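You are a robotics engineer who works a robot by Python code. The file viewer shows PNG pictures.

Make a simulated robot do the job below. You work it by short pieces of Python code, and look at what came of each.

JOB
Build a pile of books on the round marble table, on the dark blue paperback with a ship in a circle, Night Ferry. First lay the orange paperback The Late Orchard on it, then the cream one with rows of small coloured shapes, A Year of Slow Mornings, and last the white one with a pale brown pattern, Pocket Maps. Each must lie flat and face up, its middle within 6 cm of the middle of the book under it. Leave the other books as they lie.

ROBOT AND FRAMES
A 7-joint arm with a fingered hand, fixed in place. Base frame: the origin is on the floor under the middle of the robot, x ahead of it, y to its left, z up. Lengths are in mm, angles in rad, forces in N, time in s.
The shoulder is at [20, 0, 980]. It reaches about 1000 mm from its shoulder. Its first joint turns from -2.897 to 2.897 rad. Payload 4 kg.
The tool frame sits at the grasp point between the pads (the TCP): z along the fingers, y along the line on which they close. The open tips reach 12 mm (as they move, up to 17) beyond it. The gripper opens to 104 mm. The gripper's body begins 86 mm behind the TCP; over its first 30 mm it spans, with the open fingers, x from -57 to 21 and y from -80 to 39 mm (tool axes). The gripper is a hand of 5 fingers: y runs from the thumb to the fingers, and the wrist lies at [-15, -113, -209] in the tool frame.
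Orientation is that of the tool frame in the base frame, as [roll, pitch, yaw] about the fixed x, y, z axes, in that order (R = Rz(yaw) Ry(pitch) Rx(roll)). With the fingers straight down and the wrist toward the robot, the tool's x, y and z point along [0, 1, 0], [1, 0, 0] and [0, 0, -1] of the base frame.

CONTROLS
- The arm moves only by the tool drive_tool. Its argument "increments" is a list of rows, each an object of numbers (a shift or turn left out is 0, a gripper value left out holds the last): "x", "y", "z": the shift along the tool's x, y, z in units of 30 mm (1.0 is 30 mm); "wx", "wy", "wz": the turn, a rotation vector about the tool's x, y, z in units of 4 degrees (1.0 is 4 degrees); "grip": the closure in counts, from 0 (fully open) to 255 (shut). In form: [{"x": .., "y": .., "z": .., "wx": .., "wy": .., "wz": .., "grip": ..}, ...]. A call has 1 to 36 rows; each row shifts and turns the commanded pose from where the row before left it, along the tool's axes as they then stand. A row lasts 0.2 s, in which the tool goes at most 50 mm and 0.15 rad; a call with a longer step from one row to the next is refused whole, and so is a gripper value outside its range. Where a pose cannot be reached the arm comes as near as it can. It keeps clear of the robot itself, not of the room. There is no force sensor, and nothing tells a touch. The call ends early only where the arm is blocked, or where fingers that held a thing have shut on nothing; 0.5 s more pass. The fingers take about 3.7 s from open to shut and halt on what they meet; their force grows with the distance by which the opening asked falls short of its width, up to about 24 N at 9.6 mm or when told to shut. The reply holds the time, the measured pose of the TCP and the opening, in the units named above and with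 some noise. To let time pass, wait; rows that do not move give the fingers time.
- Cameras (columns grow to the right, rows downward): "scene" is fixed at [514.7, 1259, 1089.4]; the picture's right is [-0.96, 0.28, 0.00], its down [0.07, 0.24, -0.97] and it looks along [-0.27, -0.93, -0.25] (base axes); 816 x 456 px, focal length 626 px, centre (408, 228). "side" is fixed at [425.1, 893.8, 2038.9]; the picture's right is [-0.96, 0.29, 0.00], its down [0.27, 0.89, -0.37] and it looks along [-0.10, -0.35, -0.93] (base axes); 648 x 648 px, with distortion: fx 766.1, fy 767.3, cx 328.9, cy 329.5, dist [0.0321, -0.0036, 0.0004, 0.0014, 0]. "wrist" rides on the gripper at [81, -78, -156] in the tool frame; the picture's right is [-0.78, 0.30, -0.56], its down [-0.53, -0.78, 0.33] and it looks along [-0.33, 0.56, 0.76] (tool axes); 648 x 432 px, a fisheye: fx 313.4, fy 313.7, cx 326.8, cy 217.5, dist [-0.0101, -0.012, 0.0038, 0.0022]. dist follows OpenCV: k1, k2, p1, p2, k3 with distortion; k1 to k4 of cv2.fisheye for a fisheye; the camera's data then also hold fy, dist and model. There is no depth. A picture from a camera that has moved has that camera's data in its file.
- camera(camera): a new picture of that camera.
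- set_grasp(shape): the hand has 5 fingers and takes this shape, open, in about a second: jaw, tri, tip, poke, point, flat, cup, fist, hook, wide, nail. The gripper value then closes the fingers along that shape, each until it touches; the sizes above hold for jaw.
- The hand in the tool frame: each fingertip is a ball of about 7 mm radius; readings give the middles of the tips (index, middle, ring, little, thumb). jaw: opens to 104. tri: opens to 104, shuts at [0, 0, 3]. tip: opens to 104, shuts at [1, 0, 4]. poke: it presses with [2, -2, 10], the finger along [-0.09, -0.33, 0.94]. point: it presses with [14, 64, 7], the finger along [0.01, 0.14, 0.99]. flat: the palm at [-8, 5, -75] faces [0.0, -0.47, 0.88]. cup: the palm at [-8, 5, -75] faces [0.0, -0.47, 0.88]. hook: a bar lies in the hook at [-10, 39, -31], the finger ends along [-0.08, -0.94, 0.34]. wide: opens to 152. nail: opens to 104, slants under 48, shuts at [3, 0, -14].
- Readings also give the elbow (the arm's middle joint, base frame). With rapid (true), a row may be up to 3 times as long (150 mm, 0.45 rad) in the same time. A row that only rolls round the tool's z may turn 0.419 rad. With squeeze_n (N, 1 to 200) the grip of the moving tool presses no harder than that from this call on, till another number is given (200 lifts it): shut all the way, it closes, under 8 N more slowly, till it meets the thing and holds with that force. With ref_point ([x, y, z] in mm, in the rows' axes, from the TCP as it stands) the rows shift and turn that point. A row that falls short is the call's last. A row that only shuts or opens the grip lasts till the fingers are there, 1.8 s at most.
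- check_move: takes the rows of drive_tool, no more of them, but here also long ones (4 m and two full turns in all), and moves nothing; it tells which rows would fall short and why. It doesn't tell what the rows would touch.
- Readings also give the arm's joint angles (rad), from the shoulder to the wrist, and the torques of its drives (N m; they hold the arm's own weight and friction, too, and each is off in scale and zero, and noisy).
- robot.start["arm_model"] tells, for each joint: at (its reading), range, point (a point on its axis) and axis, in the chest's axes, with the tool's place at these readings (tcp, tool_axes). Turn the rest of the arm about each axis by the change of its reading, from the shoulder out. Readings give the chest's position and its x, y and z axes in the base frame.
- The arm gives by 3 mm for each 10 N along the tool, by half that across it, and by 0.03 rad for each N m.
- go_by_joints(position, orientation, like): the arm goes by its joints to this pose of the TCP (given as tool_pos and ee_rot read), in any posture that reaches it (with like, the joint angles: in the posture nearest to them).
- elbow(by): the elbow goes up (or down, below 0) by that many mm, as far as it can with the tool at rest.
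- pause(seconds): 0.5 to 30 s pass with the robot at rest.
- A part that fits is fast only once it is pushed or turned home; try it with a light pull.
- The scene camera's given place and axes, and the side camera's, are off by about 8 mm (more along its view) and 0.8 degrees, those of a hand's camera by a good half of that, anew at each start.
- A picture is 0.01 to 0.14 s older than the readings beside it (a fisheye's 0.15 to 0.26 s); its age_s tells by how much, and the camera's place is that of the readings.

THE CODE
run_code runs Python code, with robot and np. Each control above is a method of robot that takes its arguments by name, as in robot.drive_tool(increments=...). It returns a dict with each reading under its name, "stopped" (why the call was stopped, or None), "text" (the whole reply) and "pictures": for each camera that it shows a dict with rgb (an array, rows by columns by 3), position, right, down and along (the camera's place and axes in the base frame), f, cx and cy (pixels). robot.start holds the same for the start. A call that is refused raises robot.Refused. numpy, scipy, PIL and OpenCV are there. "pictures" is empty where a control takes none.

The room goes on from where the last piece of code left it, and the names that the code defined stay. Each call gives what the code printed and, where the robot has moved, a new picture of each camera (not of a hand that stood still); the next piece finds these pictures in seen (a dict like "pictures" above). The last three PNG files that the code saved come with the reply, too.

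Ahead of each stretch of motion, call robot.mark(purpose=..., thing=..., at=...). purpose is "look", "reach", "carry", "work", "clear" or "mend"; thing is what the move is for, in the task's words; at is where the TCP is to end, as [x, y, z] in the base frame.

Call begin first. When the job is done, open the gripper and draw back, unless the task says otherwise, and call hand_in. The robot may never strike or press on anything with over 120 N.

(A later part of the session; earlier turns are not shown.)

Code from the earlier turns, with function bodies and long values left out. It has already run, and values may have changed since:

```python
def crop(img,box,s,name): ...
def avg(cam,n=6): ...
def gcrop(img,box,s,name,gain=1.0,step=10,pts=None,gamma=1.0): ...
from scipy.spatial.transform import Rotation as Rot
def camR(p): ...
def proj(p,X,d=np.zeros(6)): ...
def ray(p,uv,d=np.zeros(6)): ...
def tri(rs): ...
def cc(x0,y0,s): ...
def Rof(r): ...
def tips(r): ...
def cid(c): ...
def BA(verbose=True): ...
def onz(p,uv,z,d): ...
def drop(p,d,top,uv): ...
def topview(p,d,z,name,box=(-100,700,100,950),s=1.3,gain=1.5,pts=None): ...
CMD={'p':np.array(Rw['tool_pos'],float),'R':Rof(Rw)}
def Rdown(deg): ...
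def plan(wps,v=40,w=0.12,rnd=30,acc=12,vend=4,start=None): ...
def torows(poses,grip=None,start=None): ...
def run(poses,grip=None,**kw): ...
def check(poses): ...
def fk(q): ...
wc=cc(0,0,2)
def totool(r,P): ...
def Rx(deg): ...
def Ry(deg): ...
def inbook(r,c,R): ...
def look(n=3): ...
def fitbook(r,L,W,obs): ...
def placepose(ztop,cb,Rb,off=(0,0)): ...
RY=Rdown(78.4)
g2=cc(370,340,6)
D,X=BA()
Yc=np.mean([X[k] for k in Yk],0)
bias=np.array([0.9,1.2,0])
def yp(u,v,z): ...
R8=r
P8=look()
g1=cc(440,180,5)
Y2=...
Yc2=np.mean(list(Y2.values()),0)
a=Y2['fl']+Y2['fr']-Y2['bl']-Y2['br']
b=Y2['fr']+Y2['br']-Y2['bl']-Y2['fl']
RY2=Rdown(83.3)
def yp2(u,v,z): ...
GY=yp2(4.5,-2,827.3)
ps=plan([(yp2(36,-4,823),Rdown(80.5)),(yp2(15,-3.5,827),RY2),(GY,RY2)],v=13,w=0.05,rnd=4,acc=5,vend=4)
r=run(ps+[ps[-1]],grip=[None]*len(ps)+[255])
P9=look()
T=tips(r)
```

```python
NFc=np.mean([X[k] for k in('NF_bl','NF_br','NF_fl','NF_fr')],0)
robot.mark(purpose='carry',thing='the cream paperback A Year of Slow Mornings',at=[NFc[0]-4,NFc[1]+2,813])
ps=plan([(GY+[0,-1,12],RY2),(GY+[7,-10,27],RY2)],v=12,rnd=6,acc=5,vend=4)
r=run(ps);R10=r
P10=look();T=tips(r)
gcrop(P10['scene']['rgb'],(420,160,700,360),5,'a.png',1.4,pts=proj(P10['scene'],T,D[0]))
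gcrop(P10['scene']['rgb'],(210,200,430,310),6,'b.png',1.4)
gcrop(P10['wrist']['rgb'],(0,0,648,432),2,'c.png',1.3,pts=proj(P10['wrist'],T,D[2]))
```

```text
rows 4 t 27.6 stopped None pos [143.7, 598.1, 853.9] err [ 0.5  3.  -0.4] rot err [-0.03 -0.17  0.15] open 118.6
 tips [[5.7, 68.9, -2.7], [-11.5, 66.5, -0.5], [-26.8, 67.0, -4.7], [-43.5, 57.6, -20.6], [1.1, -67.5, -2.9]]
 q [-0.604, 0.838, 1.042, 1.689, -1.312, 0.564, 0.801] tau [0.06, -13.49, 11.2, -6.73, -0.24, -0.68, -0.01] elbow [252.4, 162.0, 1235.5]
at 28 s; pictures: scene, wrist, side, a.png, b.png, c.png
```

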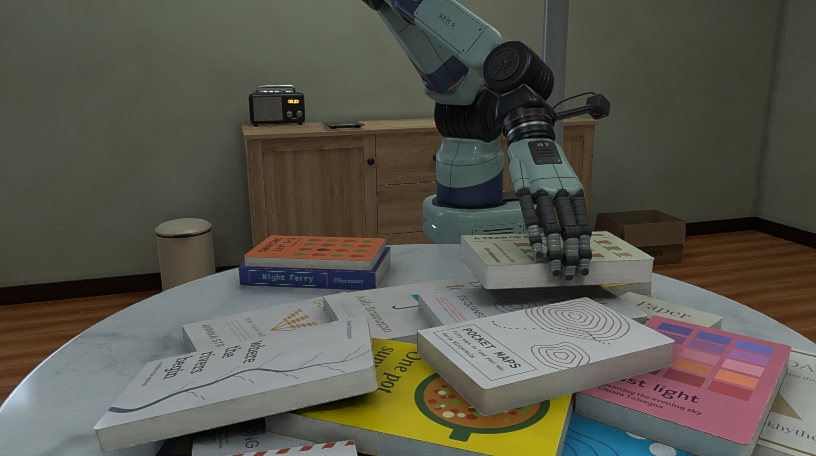

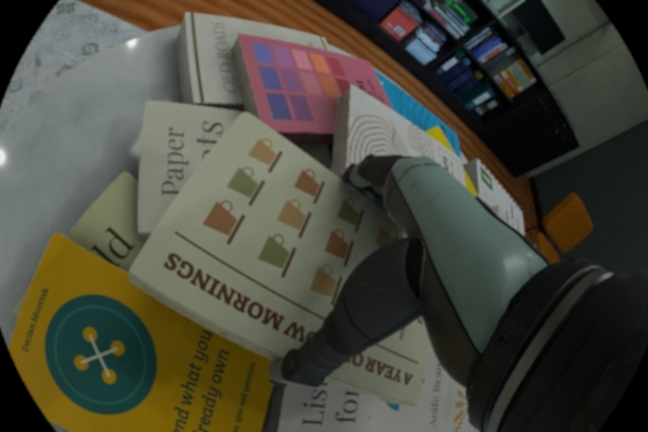

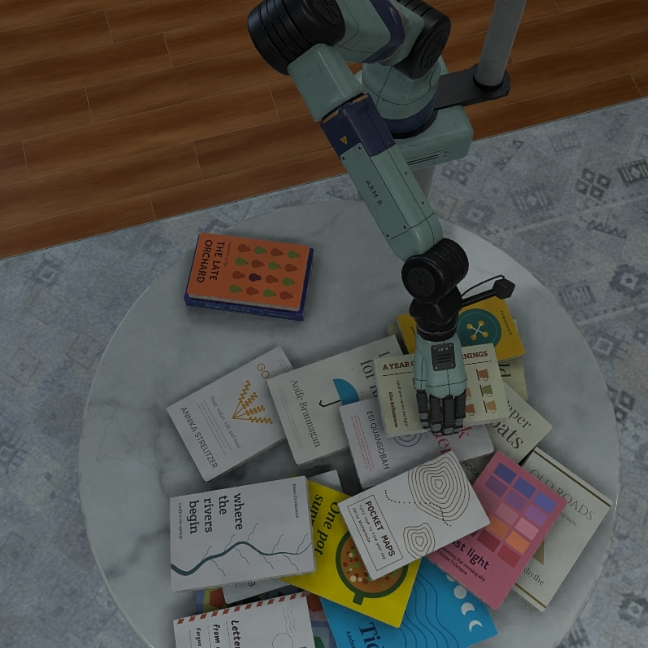

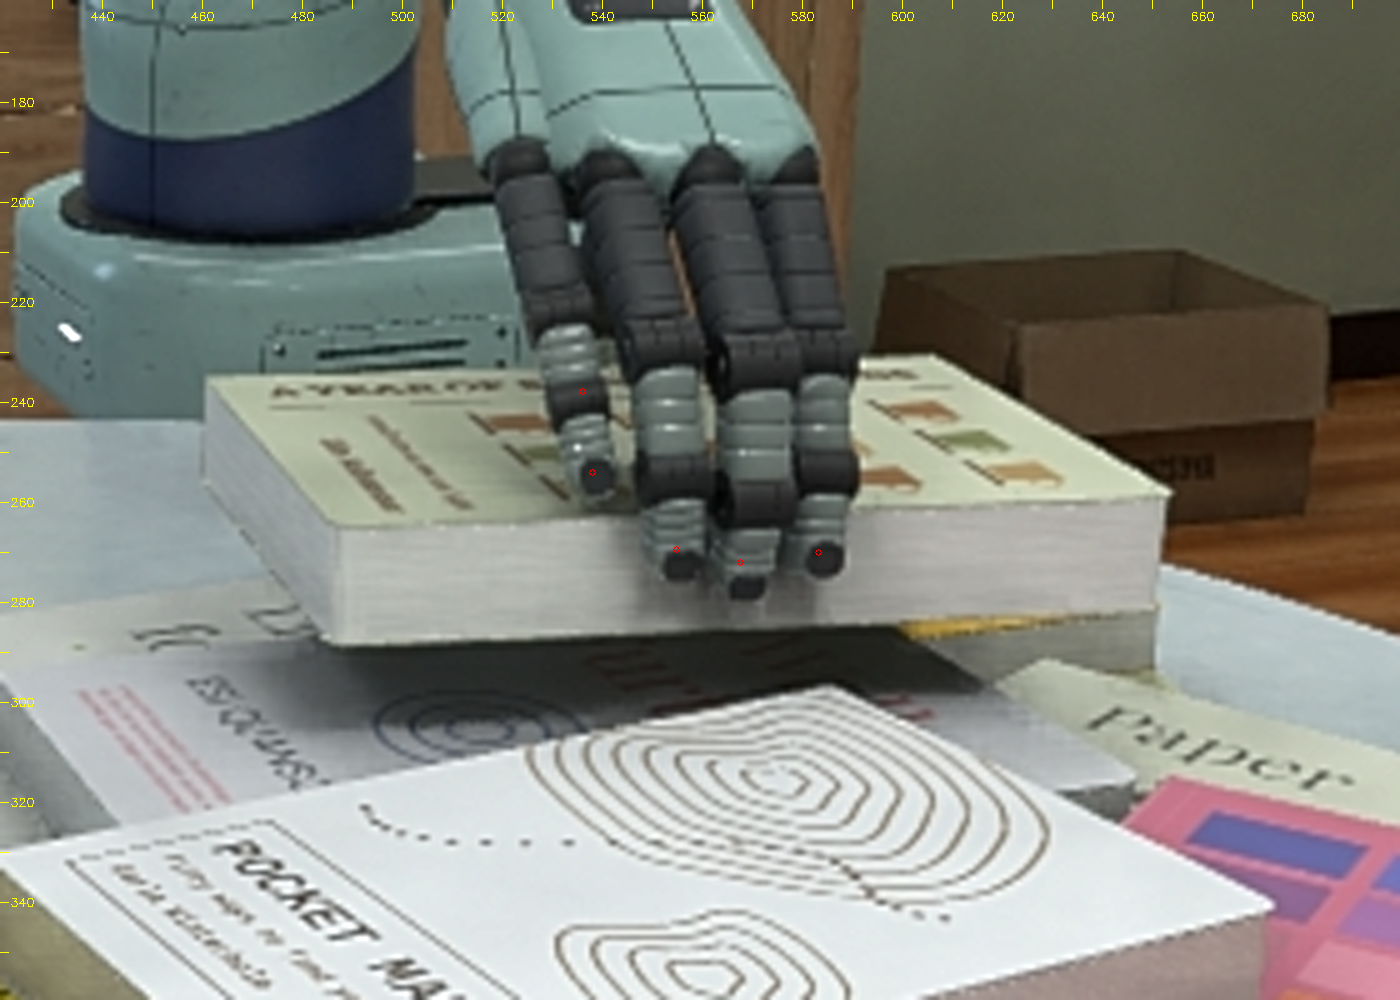

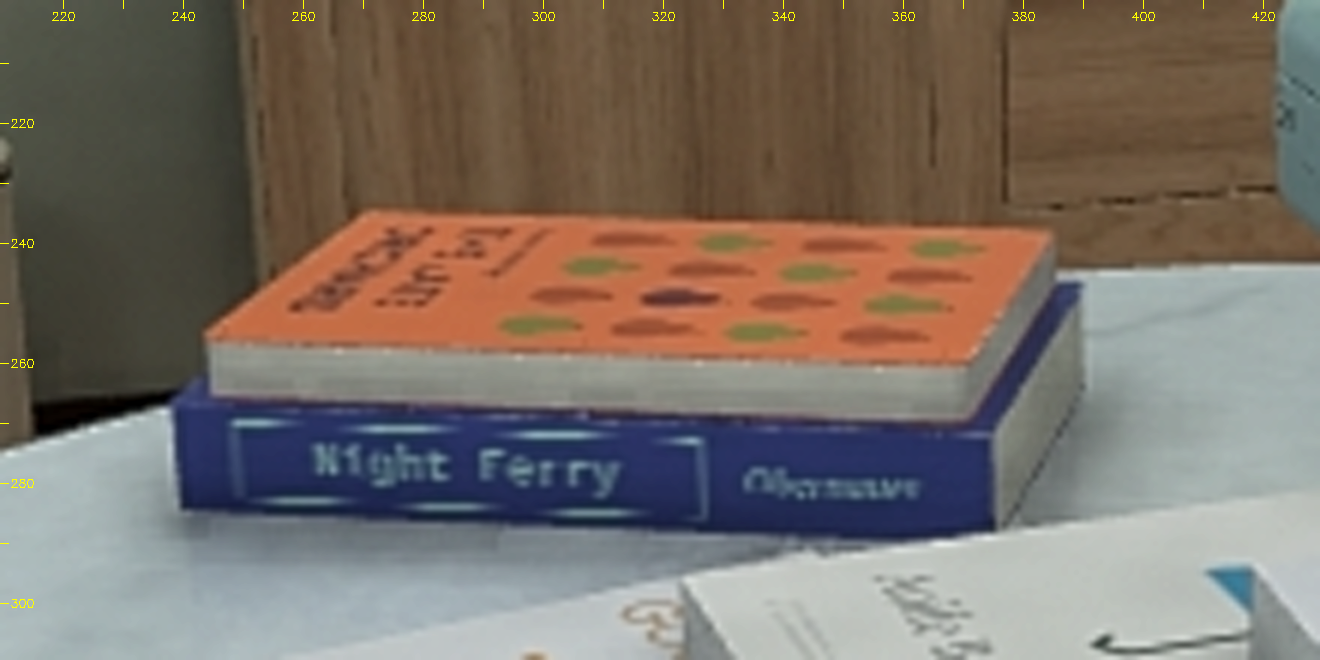

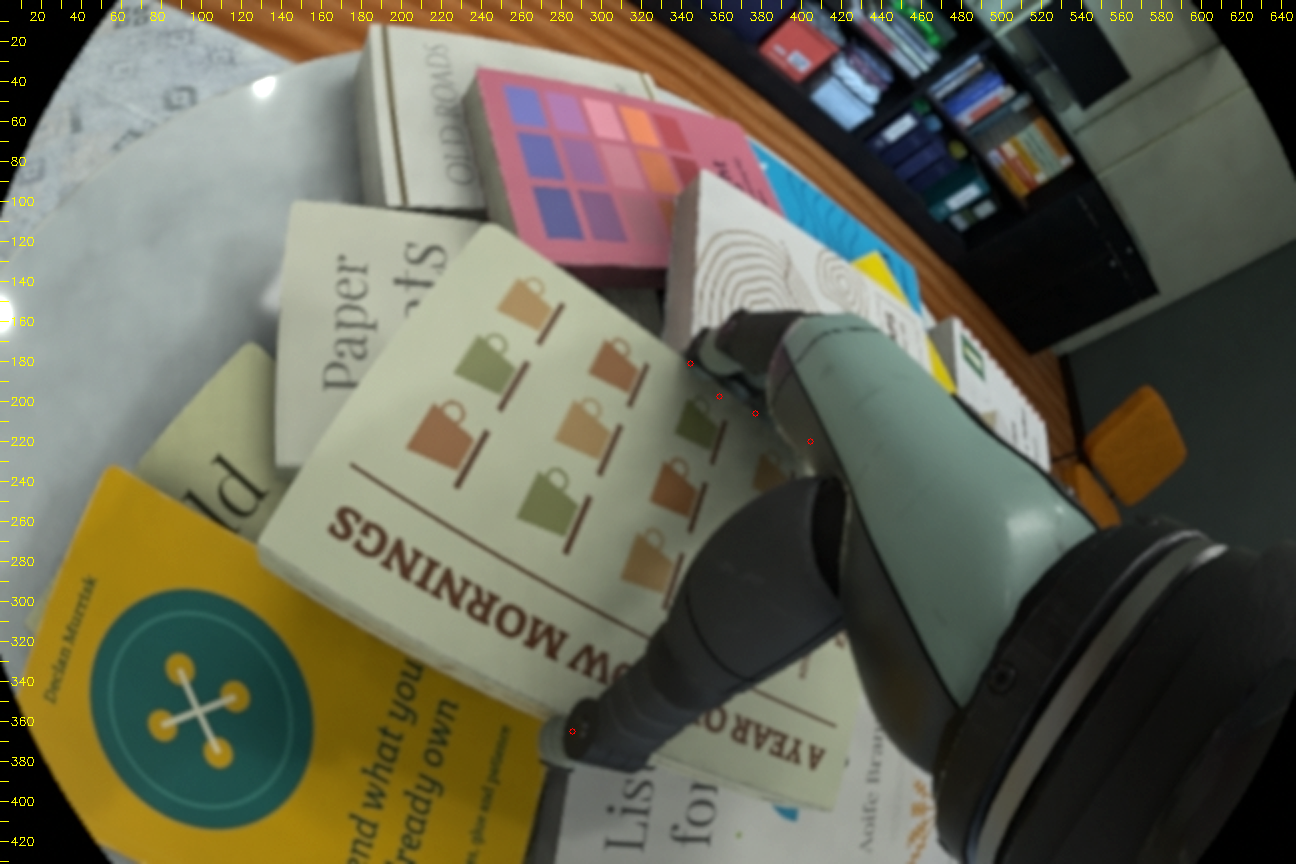

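```python
f=cc(420,160,5)
cb,Rb=fitbook(R10,198.3,124.1,[(P10['scene'],0,(-1,-1),f(206,377)),(P10['scene'],0,(-1,1),f(333,528)),(P10['scene'],0,(1,-1),f(935,354)),(P10['scene'],0,(1,1),f(1174,493)),(P10['wrist'],2,(-1,-1),wc(833,811)),(P10['wrist'],2,(1,-1),wc(257,541)),(P10['wrist'],2,(1,1),wc(490,218))])
f=cc(210,200,6)
Ot=[tri([ray(P10['scene'],f(*a),D[0]),ray(P10['side'],b,D[1])]) for a,b in [((365,209),(200,232.3)),((1056,231),(309,245.5)),((970,365),(299,309)),((203,337),(186,293.5))]]
print(np.array(Ot),np.mean(Ot,0),NFc)
assert np.linalg.norm(cb-[-4,0,-12])<6 and np.linalg.norm(Rot.from_matrix(Rb).as_rotvec())<0.06
Rb1=Rot.from_rotvec(Rot.from_matrix(Rb).as_rotvec()*[0.8,0.8,1]).as_matrix()
Pp,Rp=placepose(796.2+28.6+0.3,cb,Rb1,(0,1.5)); Pp-=[1,1.6,0.5]; print(Pp)
robot.mark(purpose='carry',thing='the cream paperback A Year of Slow Mornings',at=Pp.tolist())
mid=CMD['p']*0.65+Pp*0.35; mid[2]=864
ps=plan([(mid,Rdown(77)),(Pp+[0,0,32],Rp),(Pp,Rp,10)],v=36,w=0.1,rnd=20,acc=7,vend=3)
assert 'every row is in reach' in check(ps)['text']
r=run(ps)
P11=look();T=tips(r)
gcrop(P11['scene']['rgb'],(210,160,430,310),6,'a.png',1.6,pts=proj(P11['scene'],T,D[0]))
```

```text
centre [ -2.9  -2.6 -11.2] rot [ 0.31 -0.54  0.93] res [ 0.2 -0.3 -0.1 -0.6  0.  -0.7  0.5 -0.6 -0.7 -0.5  0.5 -0.2 -0.2  1.1]
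[[457.728 177.322 796.275]
 [272.604 258.397 795.531]
 [323.506 374.683 796.074]
 [507.524 290.062 795.539]] [390.34  275.116 795.855] [389.925 273.154 778.832]
[387.856 276.544 813.467]
every row is in reach
fingertips at the last pose, as now bent (base frame): [[411.0, 342.0, 817.0], [426.0, 335.0, 813.0], [441.0, 328.0, 817.0], [452.0, 314.0, 833.0], [361.0, 216.0, 816.0]]
rows 19 t 31.9 stopped None pos [388.3, 278.1, 813.4] err [ 0.4  1.6 -0.1] rot err [-0.18 -0.15 -0.  ] open 118.3
 tips [[6.1, 67.8, -1.6], [-11.4, 66.5, 0.1], [-27.8, 65.9, -3.9], [-43.5, 57.6, -20.6], [0.3, -68.9, -3.0]]
 q [0.501, 0.833, 1.213, 2.098, -1.199, 0.328, 0.29] tau [-0.48, -10.14, 9.94, -4.31, -0.04, -1.04, 0.05] elbow [265.7, -134.1, 1234.5]
at 32 s; pictures: scene, wrist, side, a.png
```

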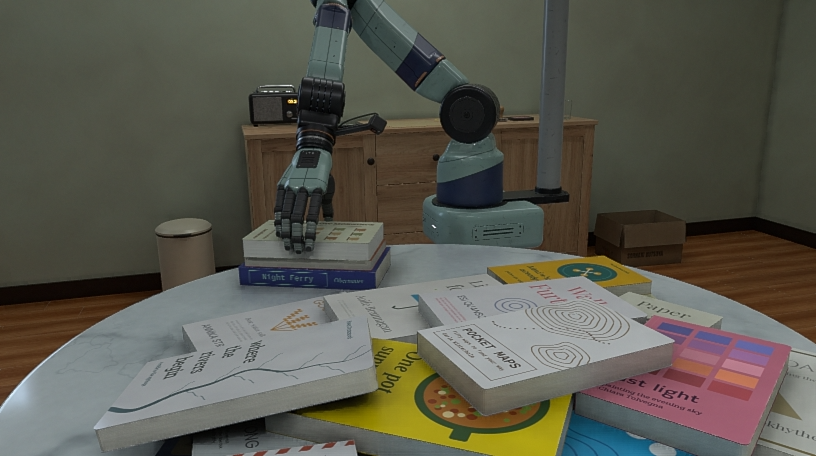

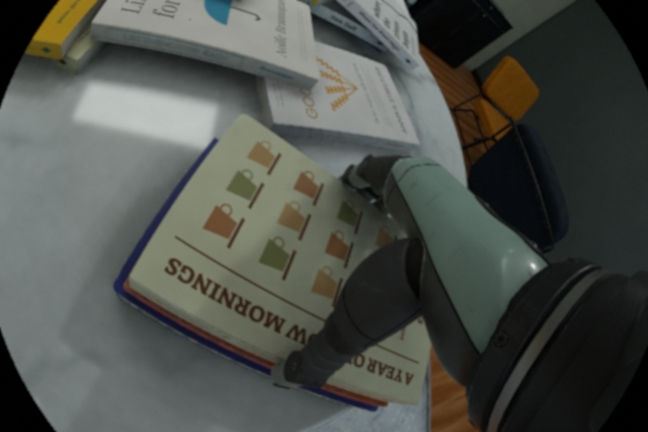

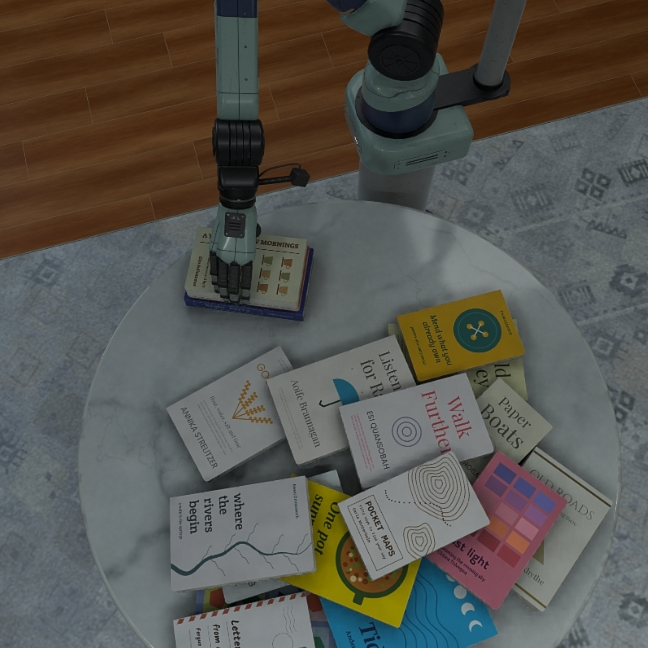

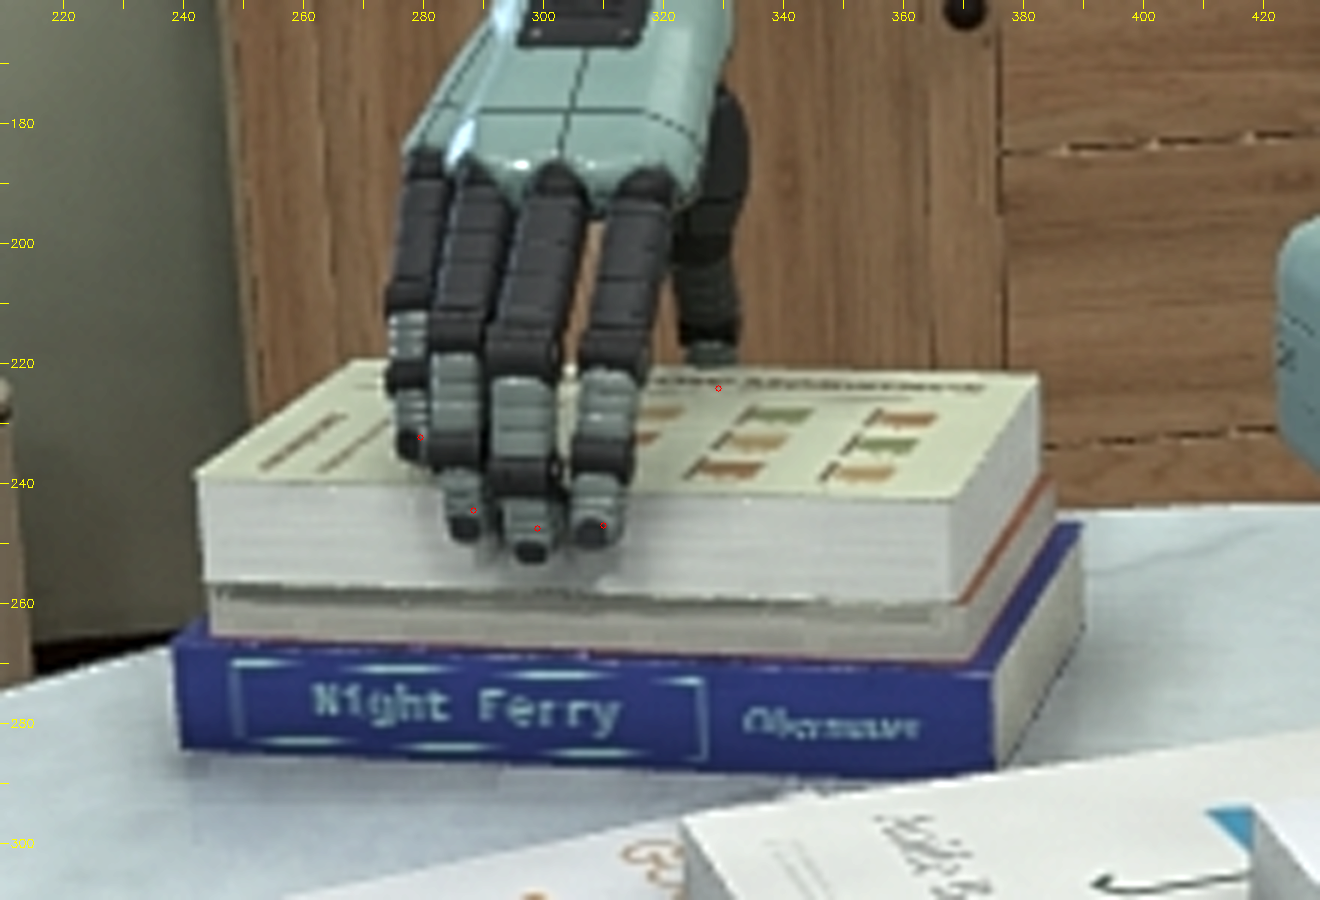

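```python
Pk=('P_l','P_t','P_r','P_f');Pc=np.mean([X[k] for k in Pk],0)
b=X['P_t']+X['P_r']-X['P_l']-X['P_f']; ang=np.degrees(np.arctan2(b[1],b[0]))%360-90
RP=Rdown(ang); GP=np.array([Pc[0],Pc[1],823.3])+RP[:,0]*4.5+RP[:,1]*0.5-[1,1.8,0]; print(Pc,ang,GP)
robot.mark(purpose='clear',thing='the cream paperback A Year of Slow Mornings',at=(Pp+[0,0,25]).tolist())
r=run([(Pp,Rp)],grip=[16])
assert r['opening']>135
robot.mark(purpose='reach',thing='the white paperback Pocket Maps',at=GP.tolist())
ps=plan([(Pp+[0,0,46],Rp,22),(Pp*0.5+GP*0.5+[0,0,66],Rdown(82)),(GP+[0,0,55],RP),(GP,RP,14)],v=42,rnd=28,acc=10)
assert 'every row is in reach' in check(ps)['text']
r=run(ps);R12=r
print(inbook(r,Pc,RP))
P12=look();T=tips(r)
gcrop(P12['scene']['rgb'],(405,230,685,430),5,'a.png',1.4,pts=proj(P12['scene'],T,D[0]))
gcrop(P12['side']['rgb'],(325,425,505,595),6,'b.png',1.8,pts=proj(P12['side'],T,D[1]))
gcrop(P12['wrist']['rgb'],(0,0,648,432),2,'c.png',1.3,pts=proj(P12['wrist'],np.vstack([T,[X[k] for k in X if k[0] in 'PEp']]),D[2]))
```

```text
[248.602 768.837 835.478] 98.34407601198677 [243.077 766.878 823.3  ]
rows 1 t 33.1 stopped None pos [388.3, 278.2, 813.4] err [ 0.4  1.7 -0.1] rot err [-0.18 -0.26 -0.  ] open 143.9
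 tips [[5.6, 77.3, -9.6], [-11.0, 78.8, -8.6], [-28.9, 79.4, -12.4], [-43.9, 74.6, -33.0], [1.1, -78.8, -11.4]]
 q [0.499, 0.831, 1.211, 2.1, -1.199, 0.326, 0.29] tau [-0.15, -9.7, 8.71, -3.79, 0.03, -0.69, -0.01] elbow [267.7, -133.5, 1237.5]
every row is in reach
fingertips at the last pose, as now bent (base frame): [[228.0, 845.0, 833.0], [245.0, 848.0, 832.0], [262.0, 850.0, 836.0], [278.0, 848.0, 856.0], [257.0, 690.0, 834.0]]
rows 21 t 37.9 stopped None pos [245.6, 767.8, 823.7] err [2.5 0.9 0.4] rot err [ 0.21 -0.   -0.06] open 143.6
 tips [[5.6, 77.3, -9.6], [-11.0, 78.8, -8.6], [-28.9, 79.4, -12.4], [-44.9, 74.1, -34.2], [1.1, -78.8, -11.4]]
 q [-0.848, 1.365, 1.241, 0.742, -1.056, 0.876, -0.223] tau [0.33, -18.57, 8.81, -2.92, 0.25, -0.82, 0.04] elbow [264.9, 280.0, 1058.2]
[[  8.8  76.7   2.5]
 [ -7.8  78.3   3.5]
 [-25.7  78.9  -0.3]
 [-41.7  73.7 -22.2]
 [  4.1 -79.3   0.1]]
at 38 s; pictures: scene, wrist, side, a.png, b.png, c.png
```

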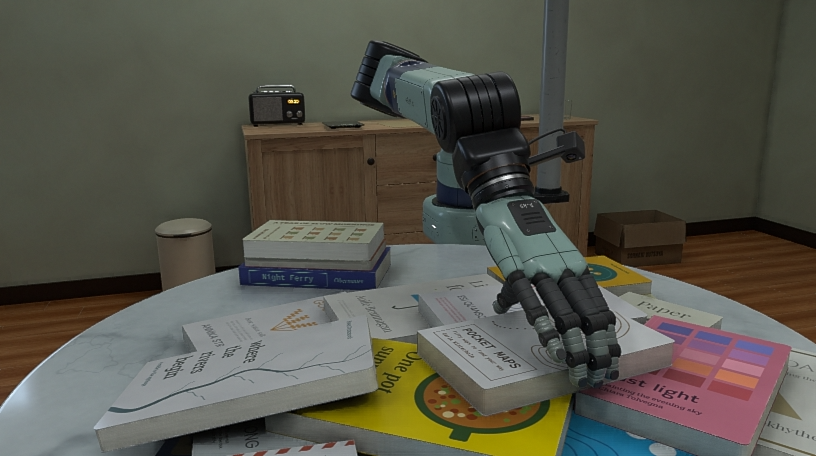

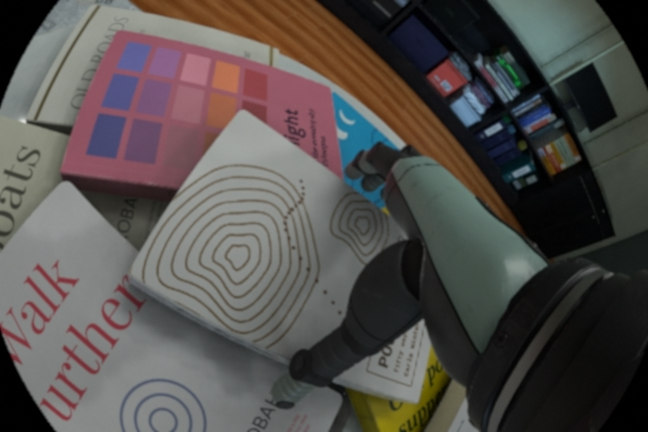

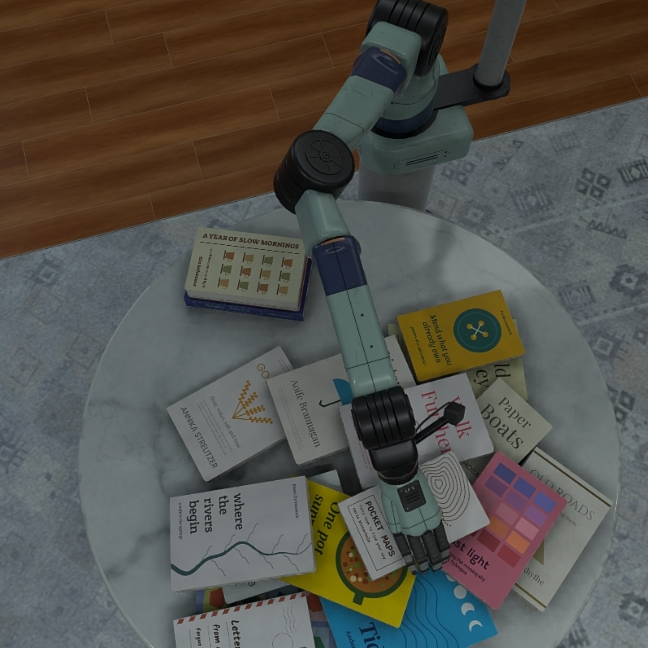

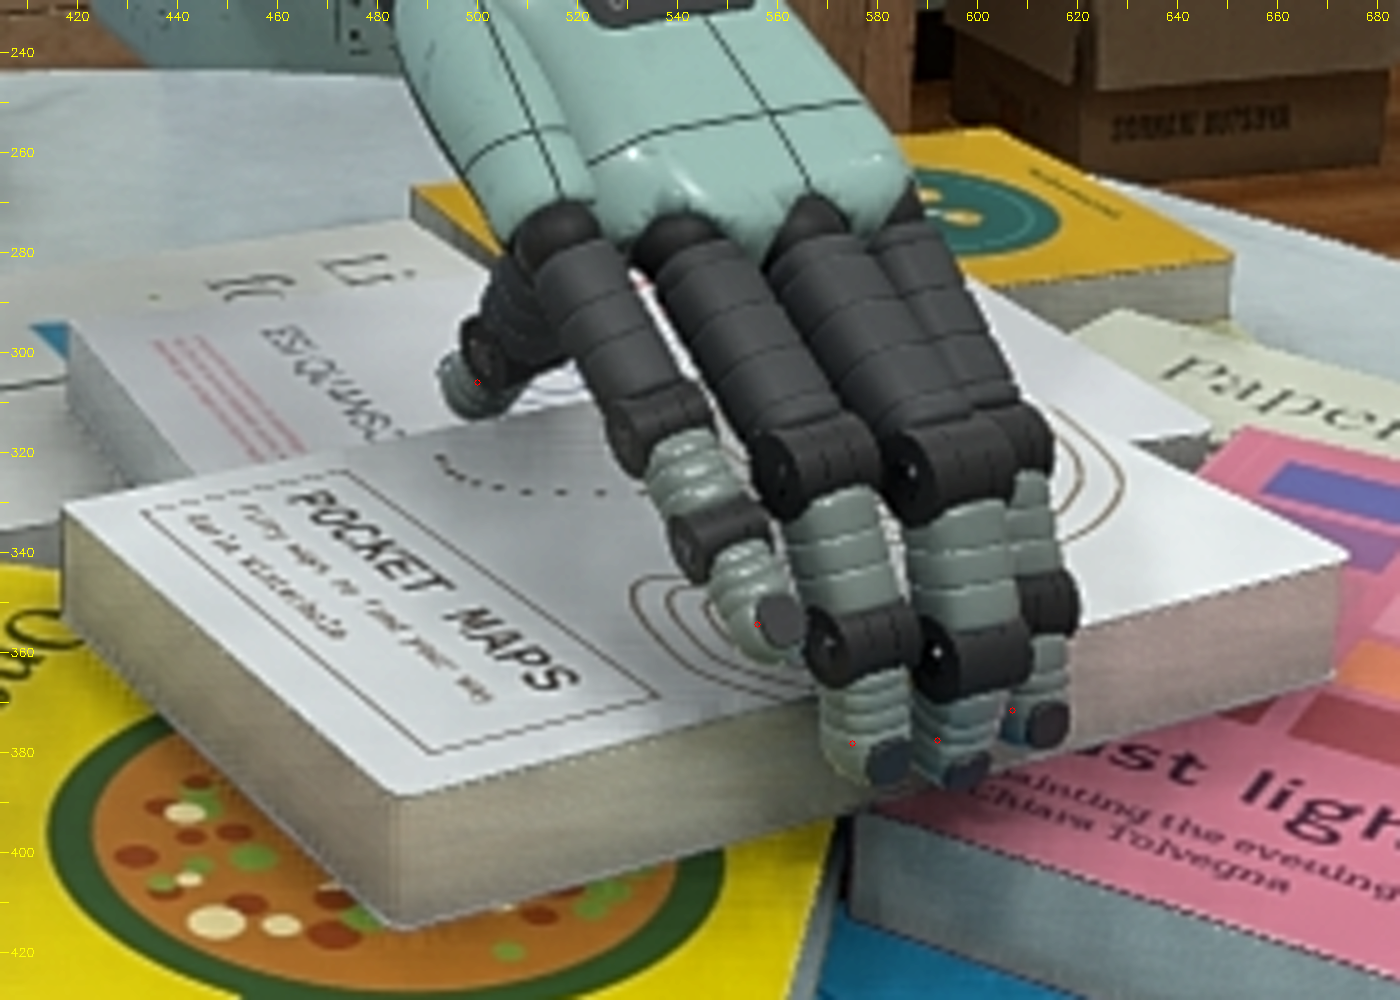

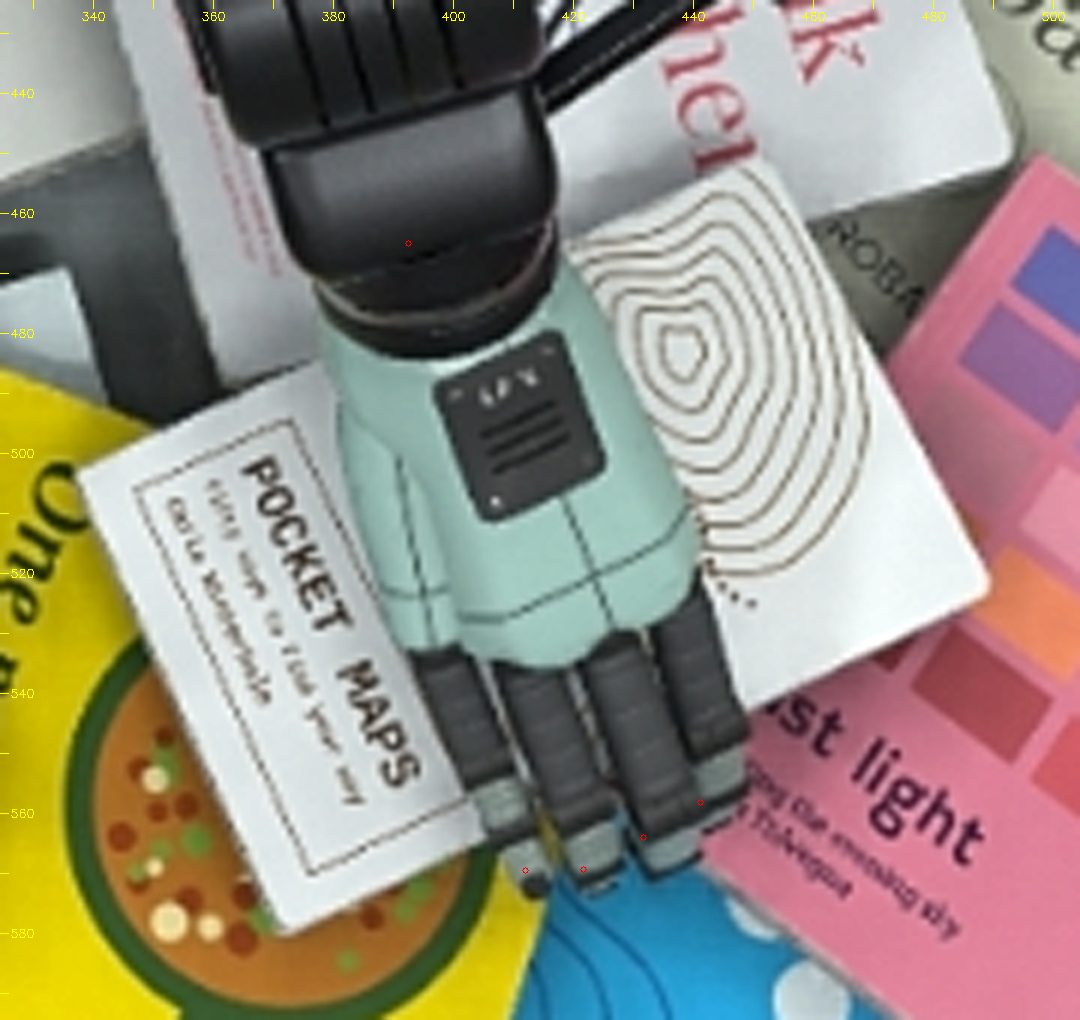

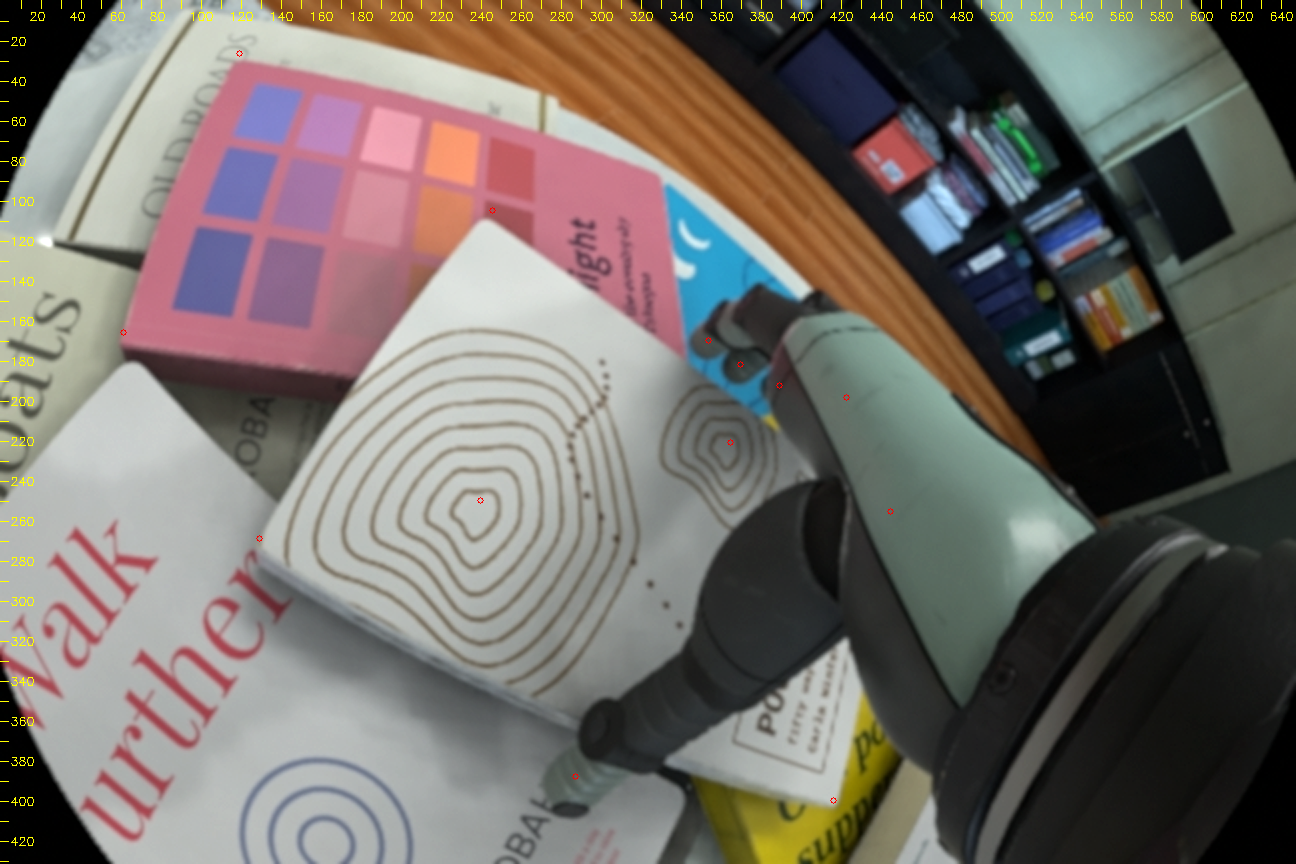

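```python
r=run([(GP,RP)],grip=[255])
assert 116<r['opening']<127
robot.mark(purpose='carry',thing='the white paperback Pocket Maps',at=[NFc[0]-3,NFc[1]+3,837])
ps=plan([(GP+[0,-1,14],RP),(GP+[3,-11,30],RP)],v=12,rnd=6,acc=5,vend=4)
r=run(ps);R13=r
P13=look();T=tips(r)
gcrop(P13['scene']['rgb'],(395,200,675,400),5,'a.png',1.4,pts=proj(P13['scene'],T,D[0]))
gcrop(P13['scene']['rgb'],(210,200,430,310),6,'b.png',1.4)
gcrop(P13['wrist']['rgb'],(0,0,648,432),2,'c.png',1.3,pts=proj(P13['wrist'],T,D[2]))
```

```text
rows 1 t 39.6 stopped None pos [245.3, 768.3, 825.1] err [2.2 1.4 1.8] rot err [ 0.09 -0.   -0.17] open 118.8
 tips [[6.3, 66.9, -2.4], [-10.0, 65.9, 0.1], [-27.6, 65.2, -3.2], [-43.6, 57.3, -20.5], [-0.2, -67.6, -3.5]]
 q [-0.848, 1.367, 1.246, 0.738, -1.054, 0.88, -0.232] tau [0.03, -16.94, 7.81, -1.88, 0.3, -0.36, 0.06] elbow [266.2, 277.6, 1058.3]
rows 4 t 41.0 stopped None pos [249.0, 756.7, 853.5] err [2.9 0.8 0.2] rot err [0.15 0.06 0.06] open 116.5
 tips [[6.3, 66.9, -2.4], [-10.5, 66.0, 1.2], [-27.3, 65.5, -3.4], [-43.6, 57.3, -20.5], [1.0, -67.9, -3.4]]
 q [-0.817, 1.314, 1.246, 0.784, -1.035, 0.901, -0.213] tau [0.36, -20.21, 11.36, -3.61, 0.39, -0.9, 0.02] elbow [271.9, 268.3, 1075.6]
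at 41 s; pictures: scene, wrist, side, a.png, b.png, c.png
```

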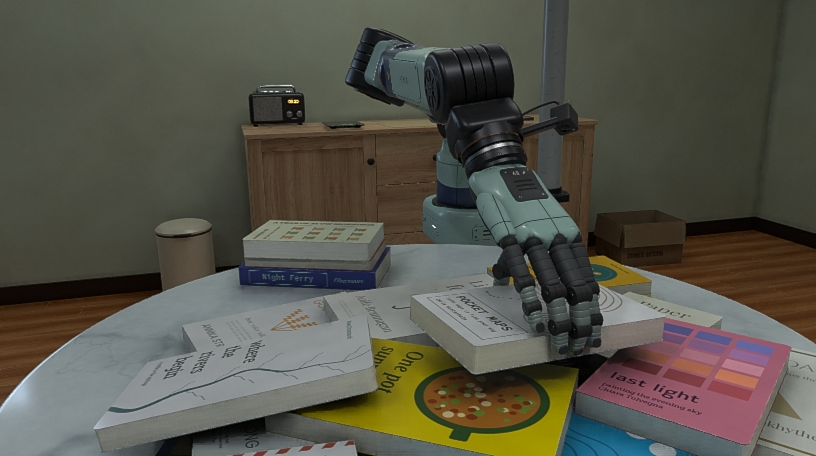

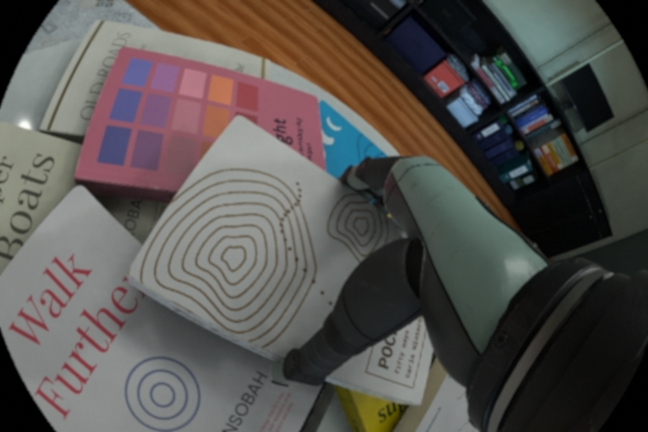

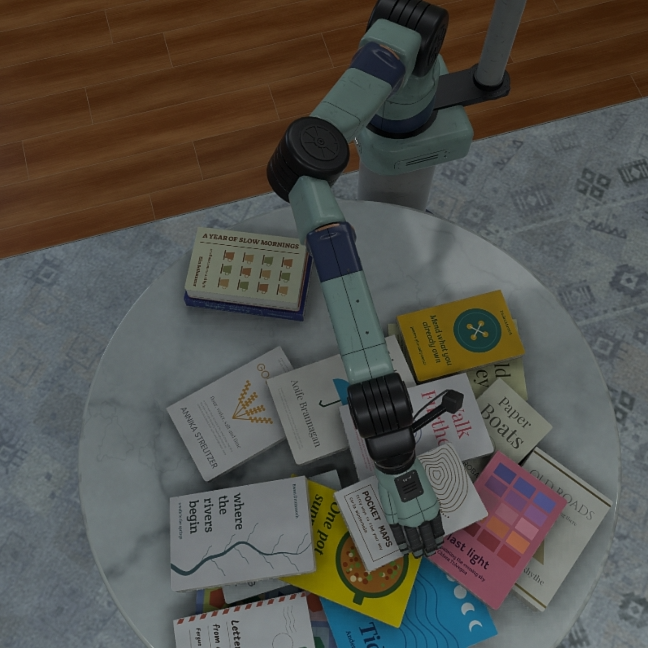

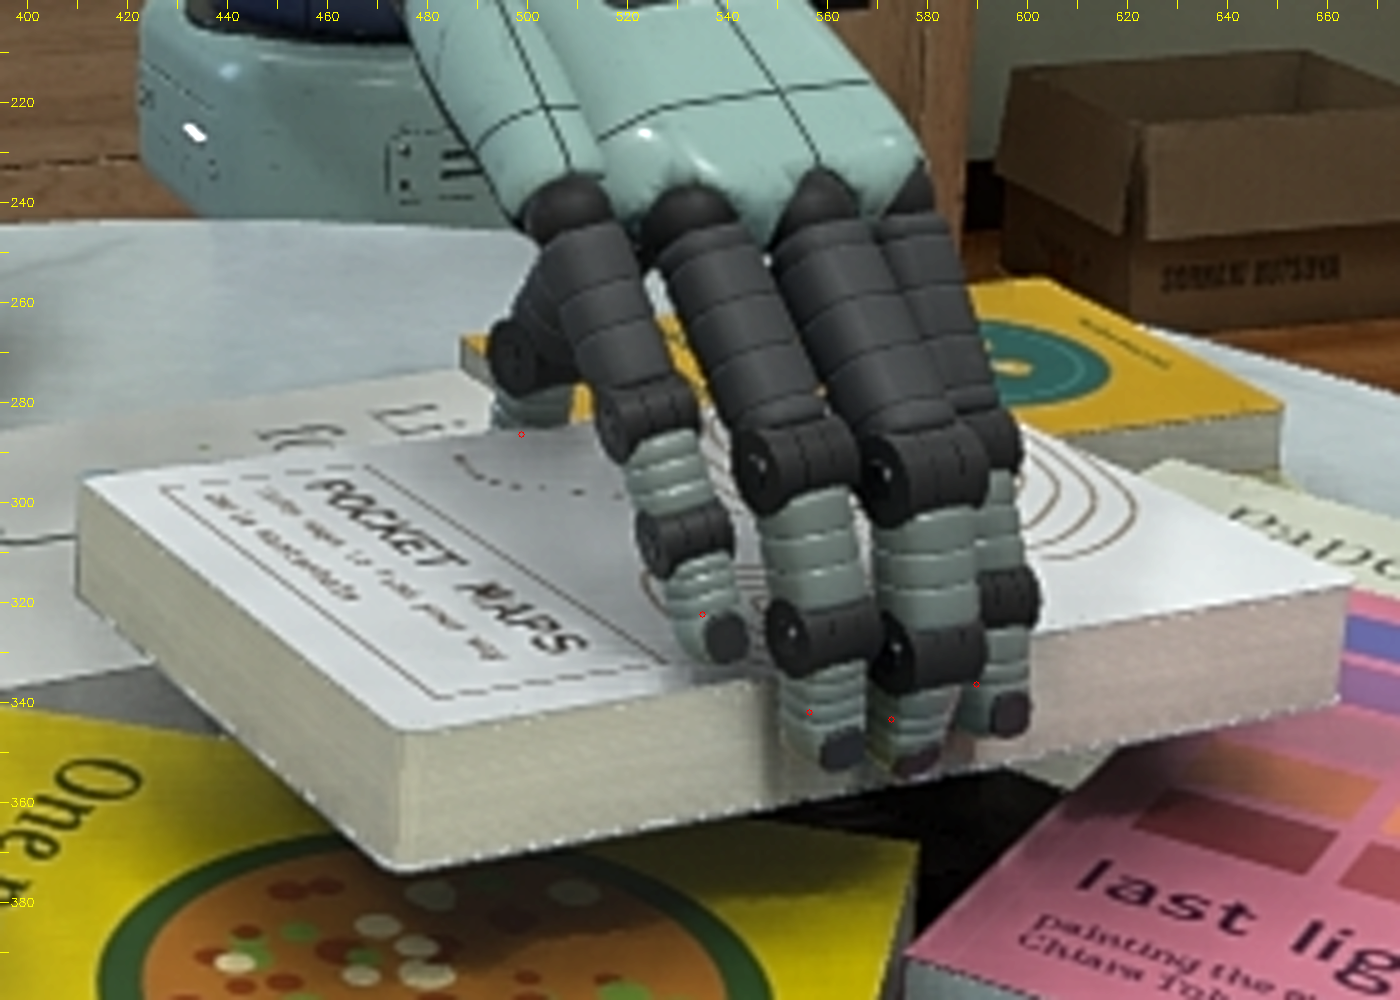

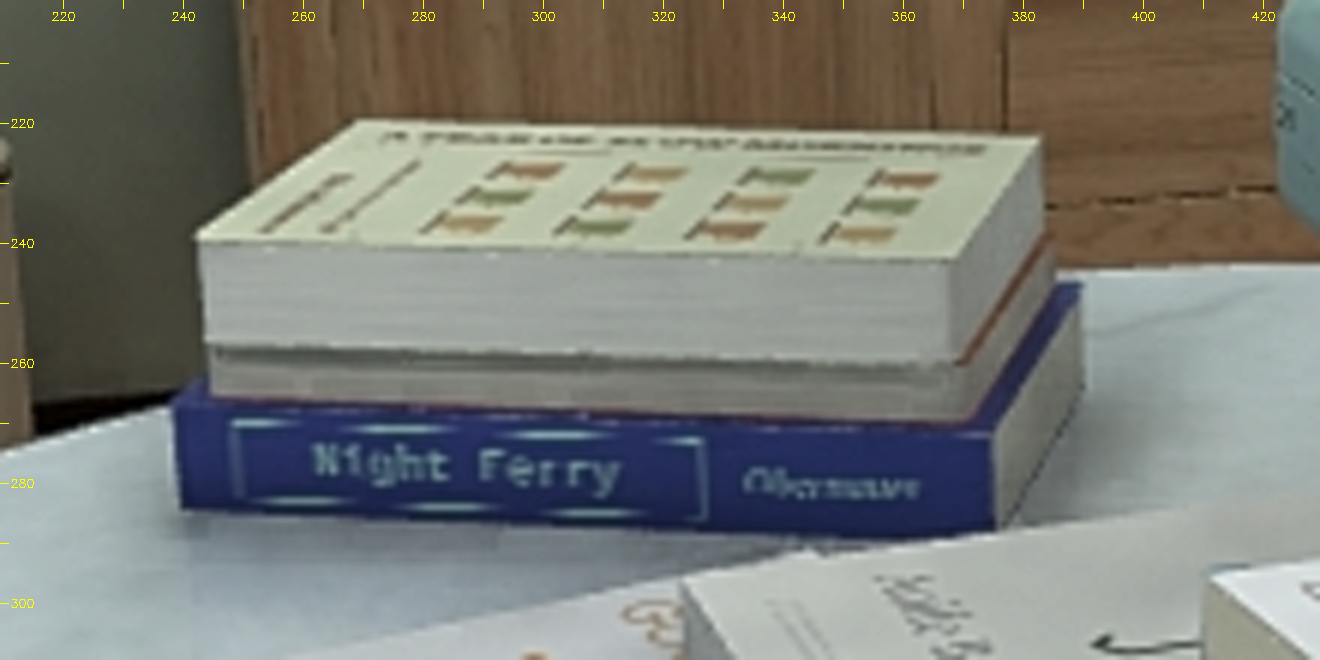

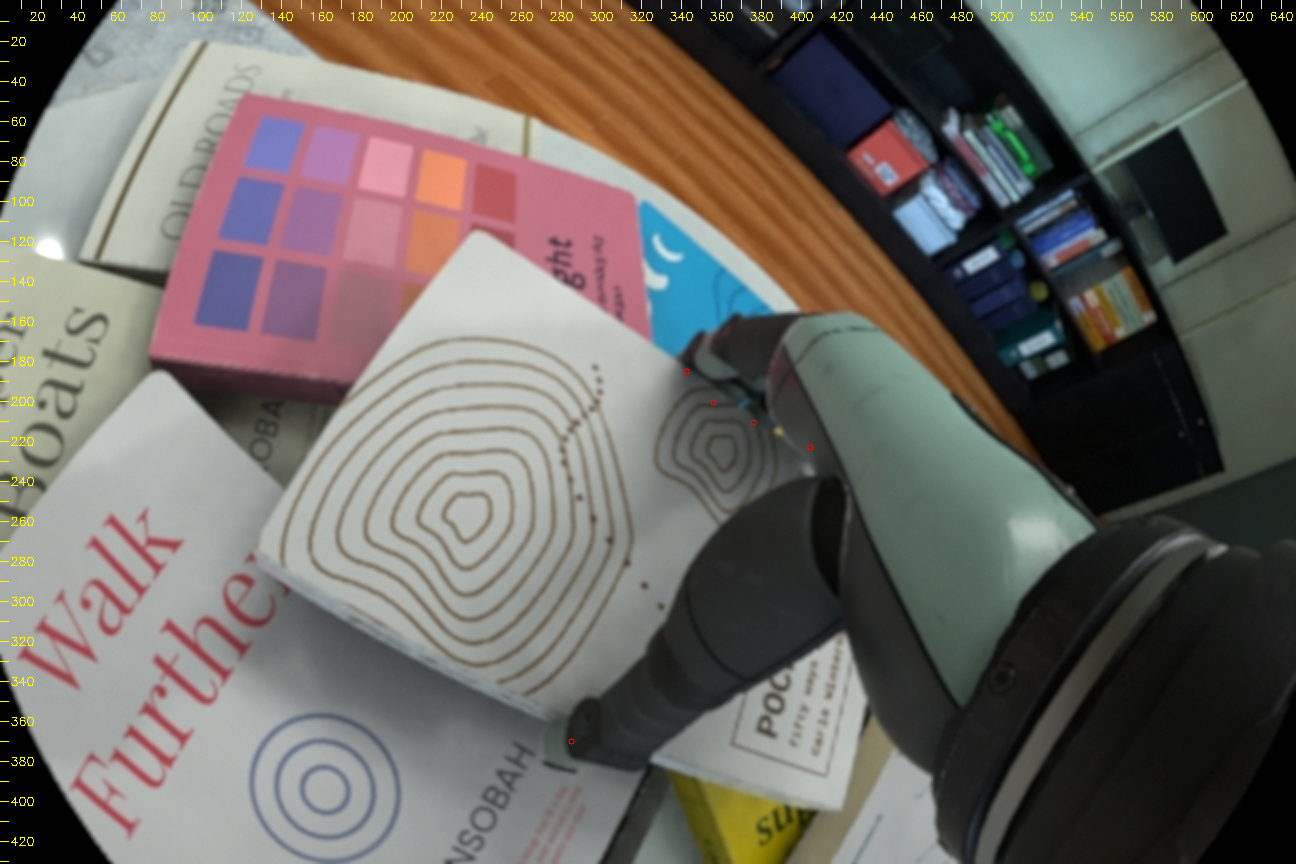

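```python
f=cc(395,200,5)
cb,Rb=fitbook(R13,200,124.5,[(P13['scene'],0,(-1,-1),f(77,480)),(P13['scene'],0,(-1,1),f(398,736)),(P13['scene'],0,(1,1),f(1358,581)),(P13['wrist'],2,(-1,-1),wc(840,811)),(P13['wrist'],2,(1,-1),wc(255,546)),(P13['wrist'],2,(1,1),wc(477,225))])
f=cc(210,200,6)
Yt=[tri([ray(P13['scene'],f(*a),D[0]),ray(P13['side'],b,D[1])]) for a,b in [((358,118),(198,226.5)),((955,260),(296.5,304)),((192,239),(184.5,289.5))]]
print(np.array(Yt))
assert np.linalg.norm(cb-[-3,0,-11])<7 and np.linalg.norm(Rot.from_matrix(Rb).as_rotvec())<0.07
Rb1=Rot.from_rotvec(Rot.from_matrix(Rb).as_rotvec()*[0.7,0.7,1]).as_matrix()
cb[1]=-0.7
Pp,Rp=placepose(824.3+24.0+0.4,cb,Rb1,(0,2.5)); Pp-=[0.6,1.6,0.2]; print(Pp)
robot.mark(purpose='carry',thing='the white paperback Pocket Maps',at=Pp.tolist())
mid=CMD['p']*0.78+Pp*0.22; mid[2]=882
ps=plan([(mid,Rdown(91)),(Pp+[0,0,34],Rp),(Pp,Rp,10)],v=36,w=0.1,rnd=20,acc=7,vend=3)
assert 'every row is in reach' in check(ps)['text']
r=run(ps)
P14=look();T=tips(r)
gcrop(P14['scene']['rgb'],(210,160,430,310),6,'a.png',1.6,pts=proj(P14['scene'],T,D[0]))
```

```text
centre [-2.4 -0.  -9.1] rot [ 0.65 -2.39  0.46] res [ 0.1 -1.9  0.5  0.2  0.7 -0.9 -1.6 -1.2  0.1  0.4  1.2  1.6]
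[[458.024 181.009 824.247]
 [327.231 376.266 824.08 ]
 [507.469 295.306 823.166]]
[388.266 275.605 839.488]
every row is in reach
fingertips at the last pose, as now bent (base frame): [[411.0, 340.0, 842.0], [426.0, 333.0, 838.0], [441.0, 326.0, 842.0], [453.0, 310.0, 858.0], [361.0, 215.0, 842.0]]
rows 22 t 45.8 stopped None pos [390.0, 276.4, 839.6] err [1.7 0.8 0.1] rot err [0.02 0.05 0.11] open 117.4
 tips [[6.5, 65.5, -1.4], [-11.4, 64.7, 0.7], [-26.6, 63.8, -3.6], [-43.6, 57.3, -20.5], [0.8, -68.5, -2.4]]
 q [0.572, 0.857, 1.33, 2.082, -1.103, 0.422, 0.213] tau [-0.53, -9.88, 10.18, -4.43, 0.01, -1.07, 0.05] elbow [262.2, -156.8, 1228.0]
at 46 s; pictures: scene, wrist, side, a.png
```

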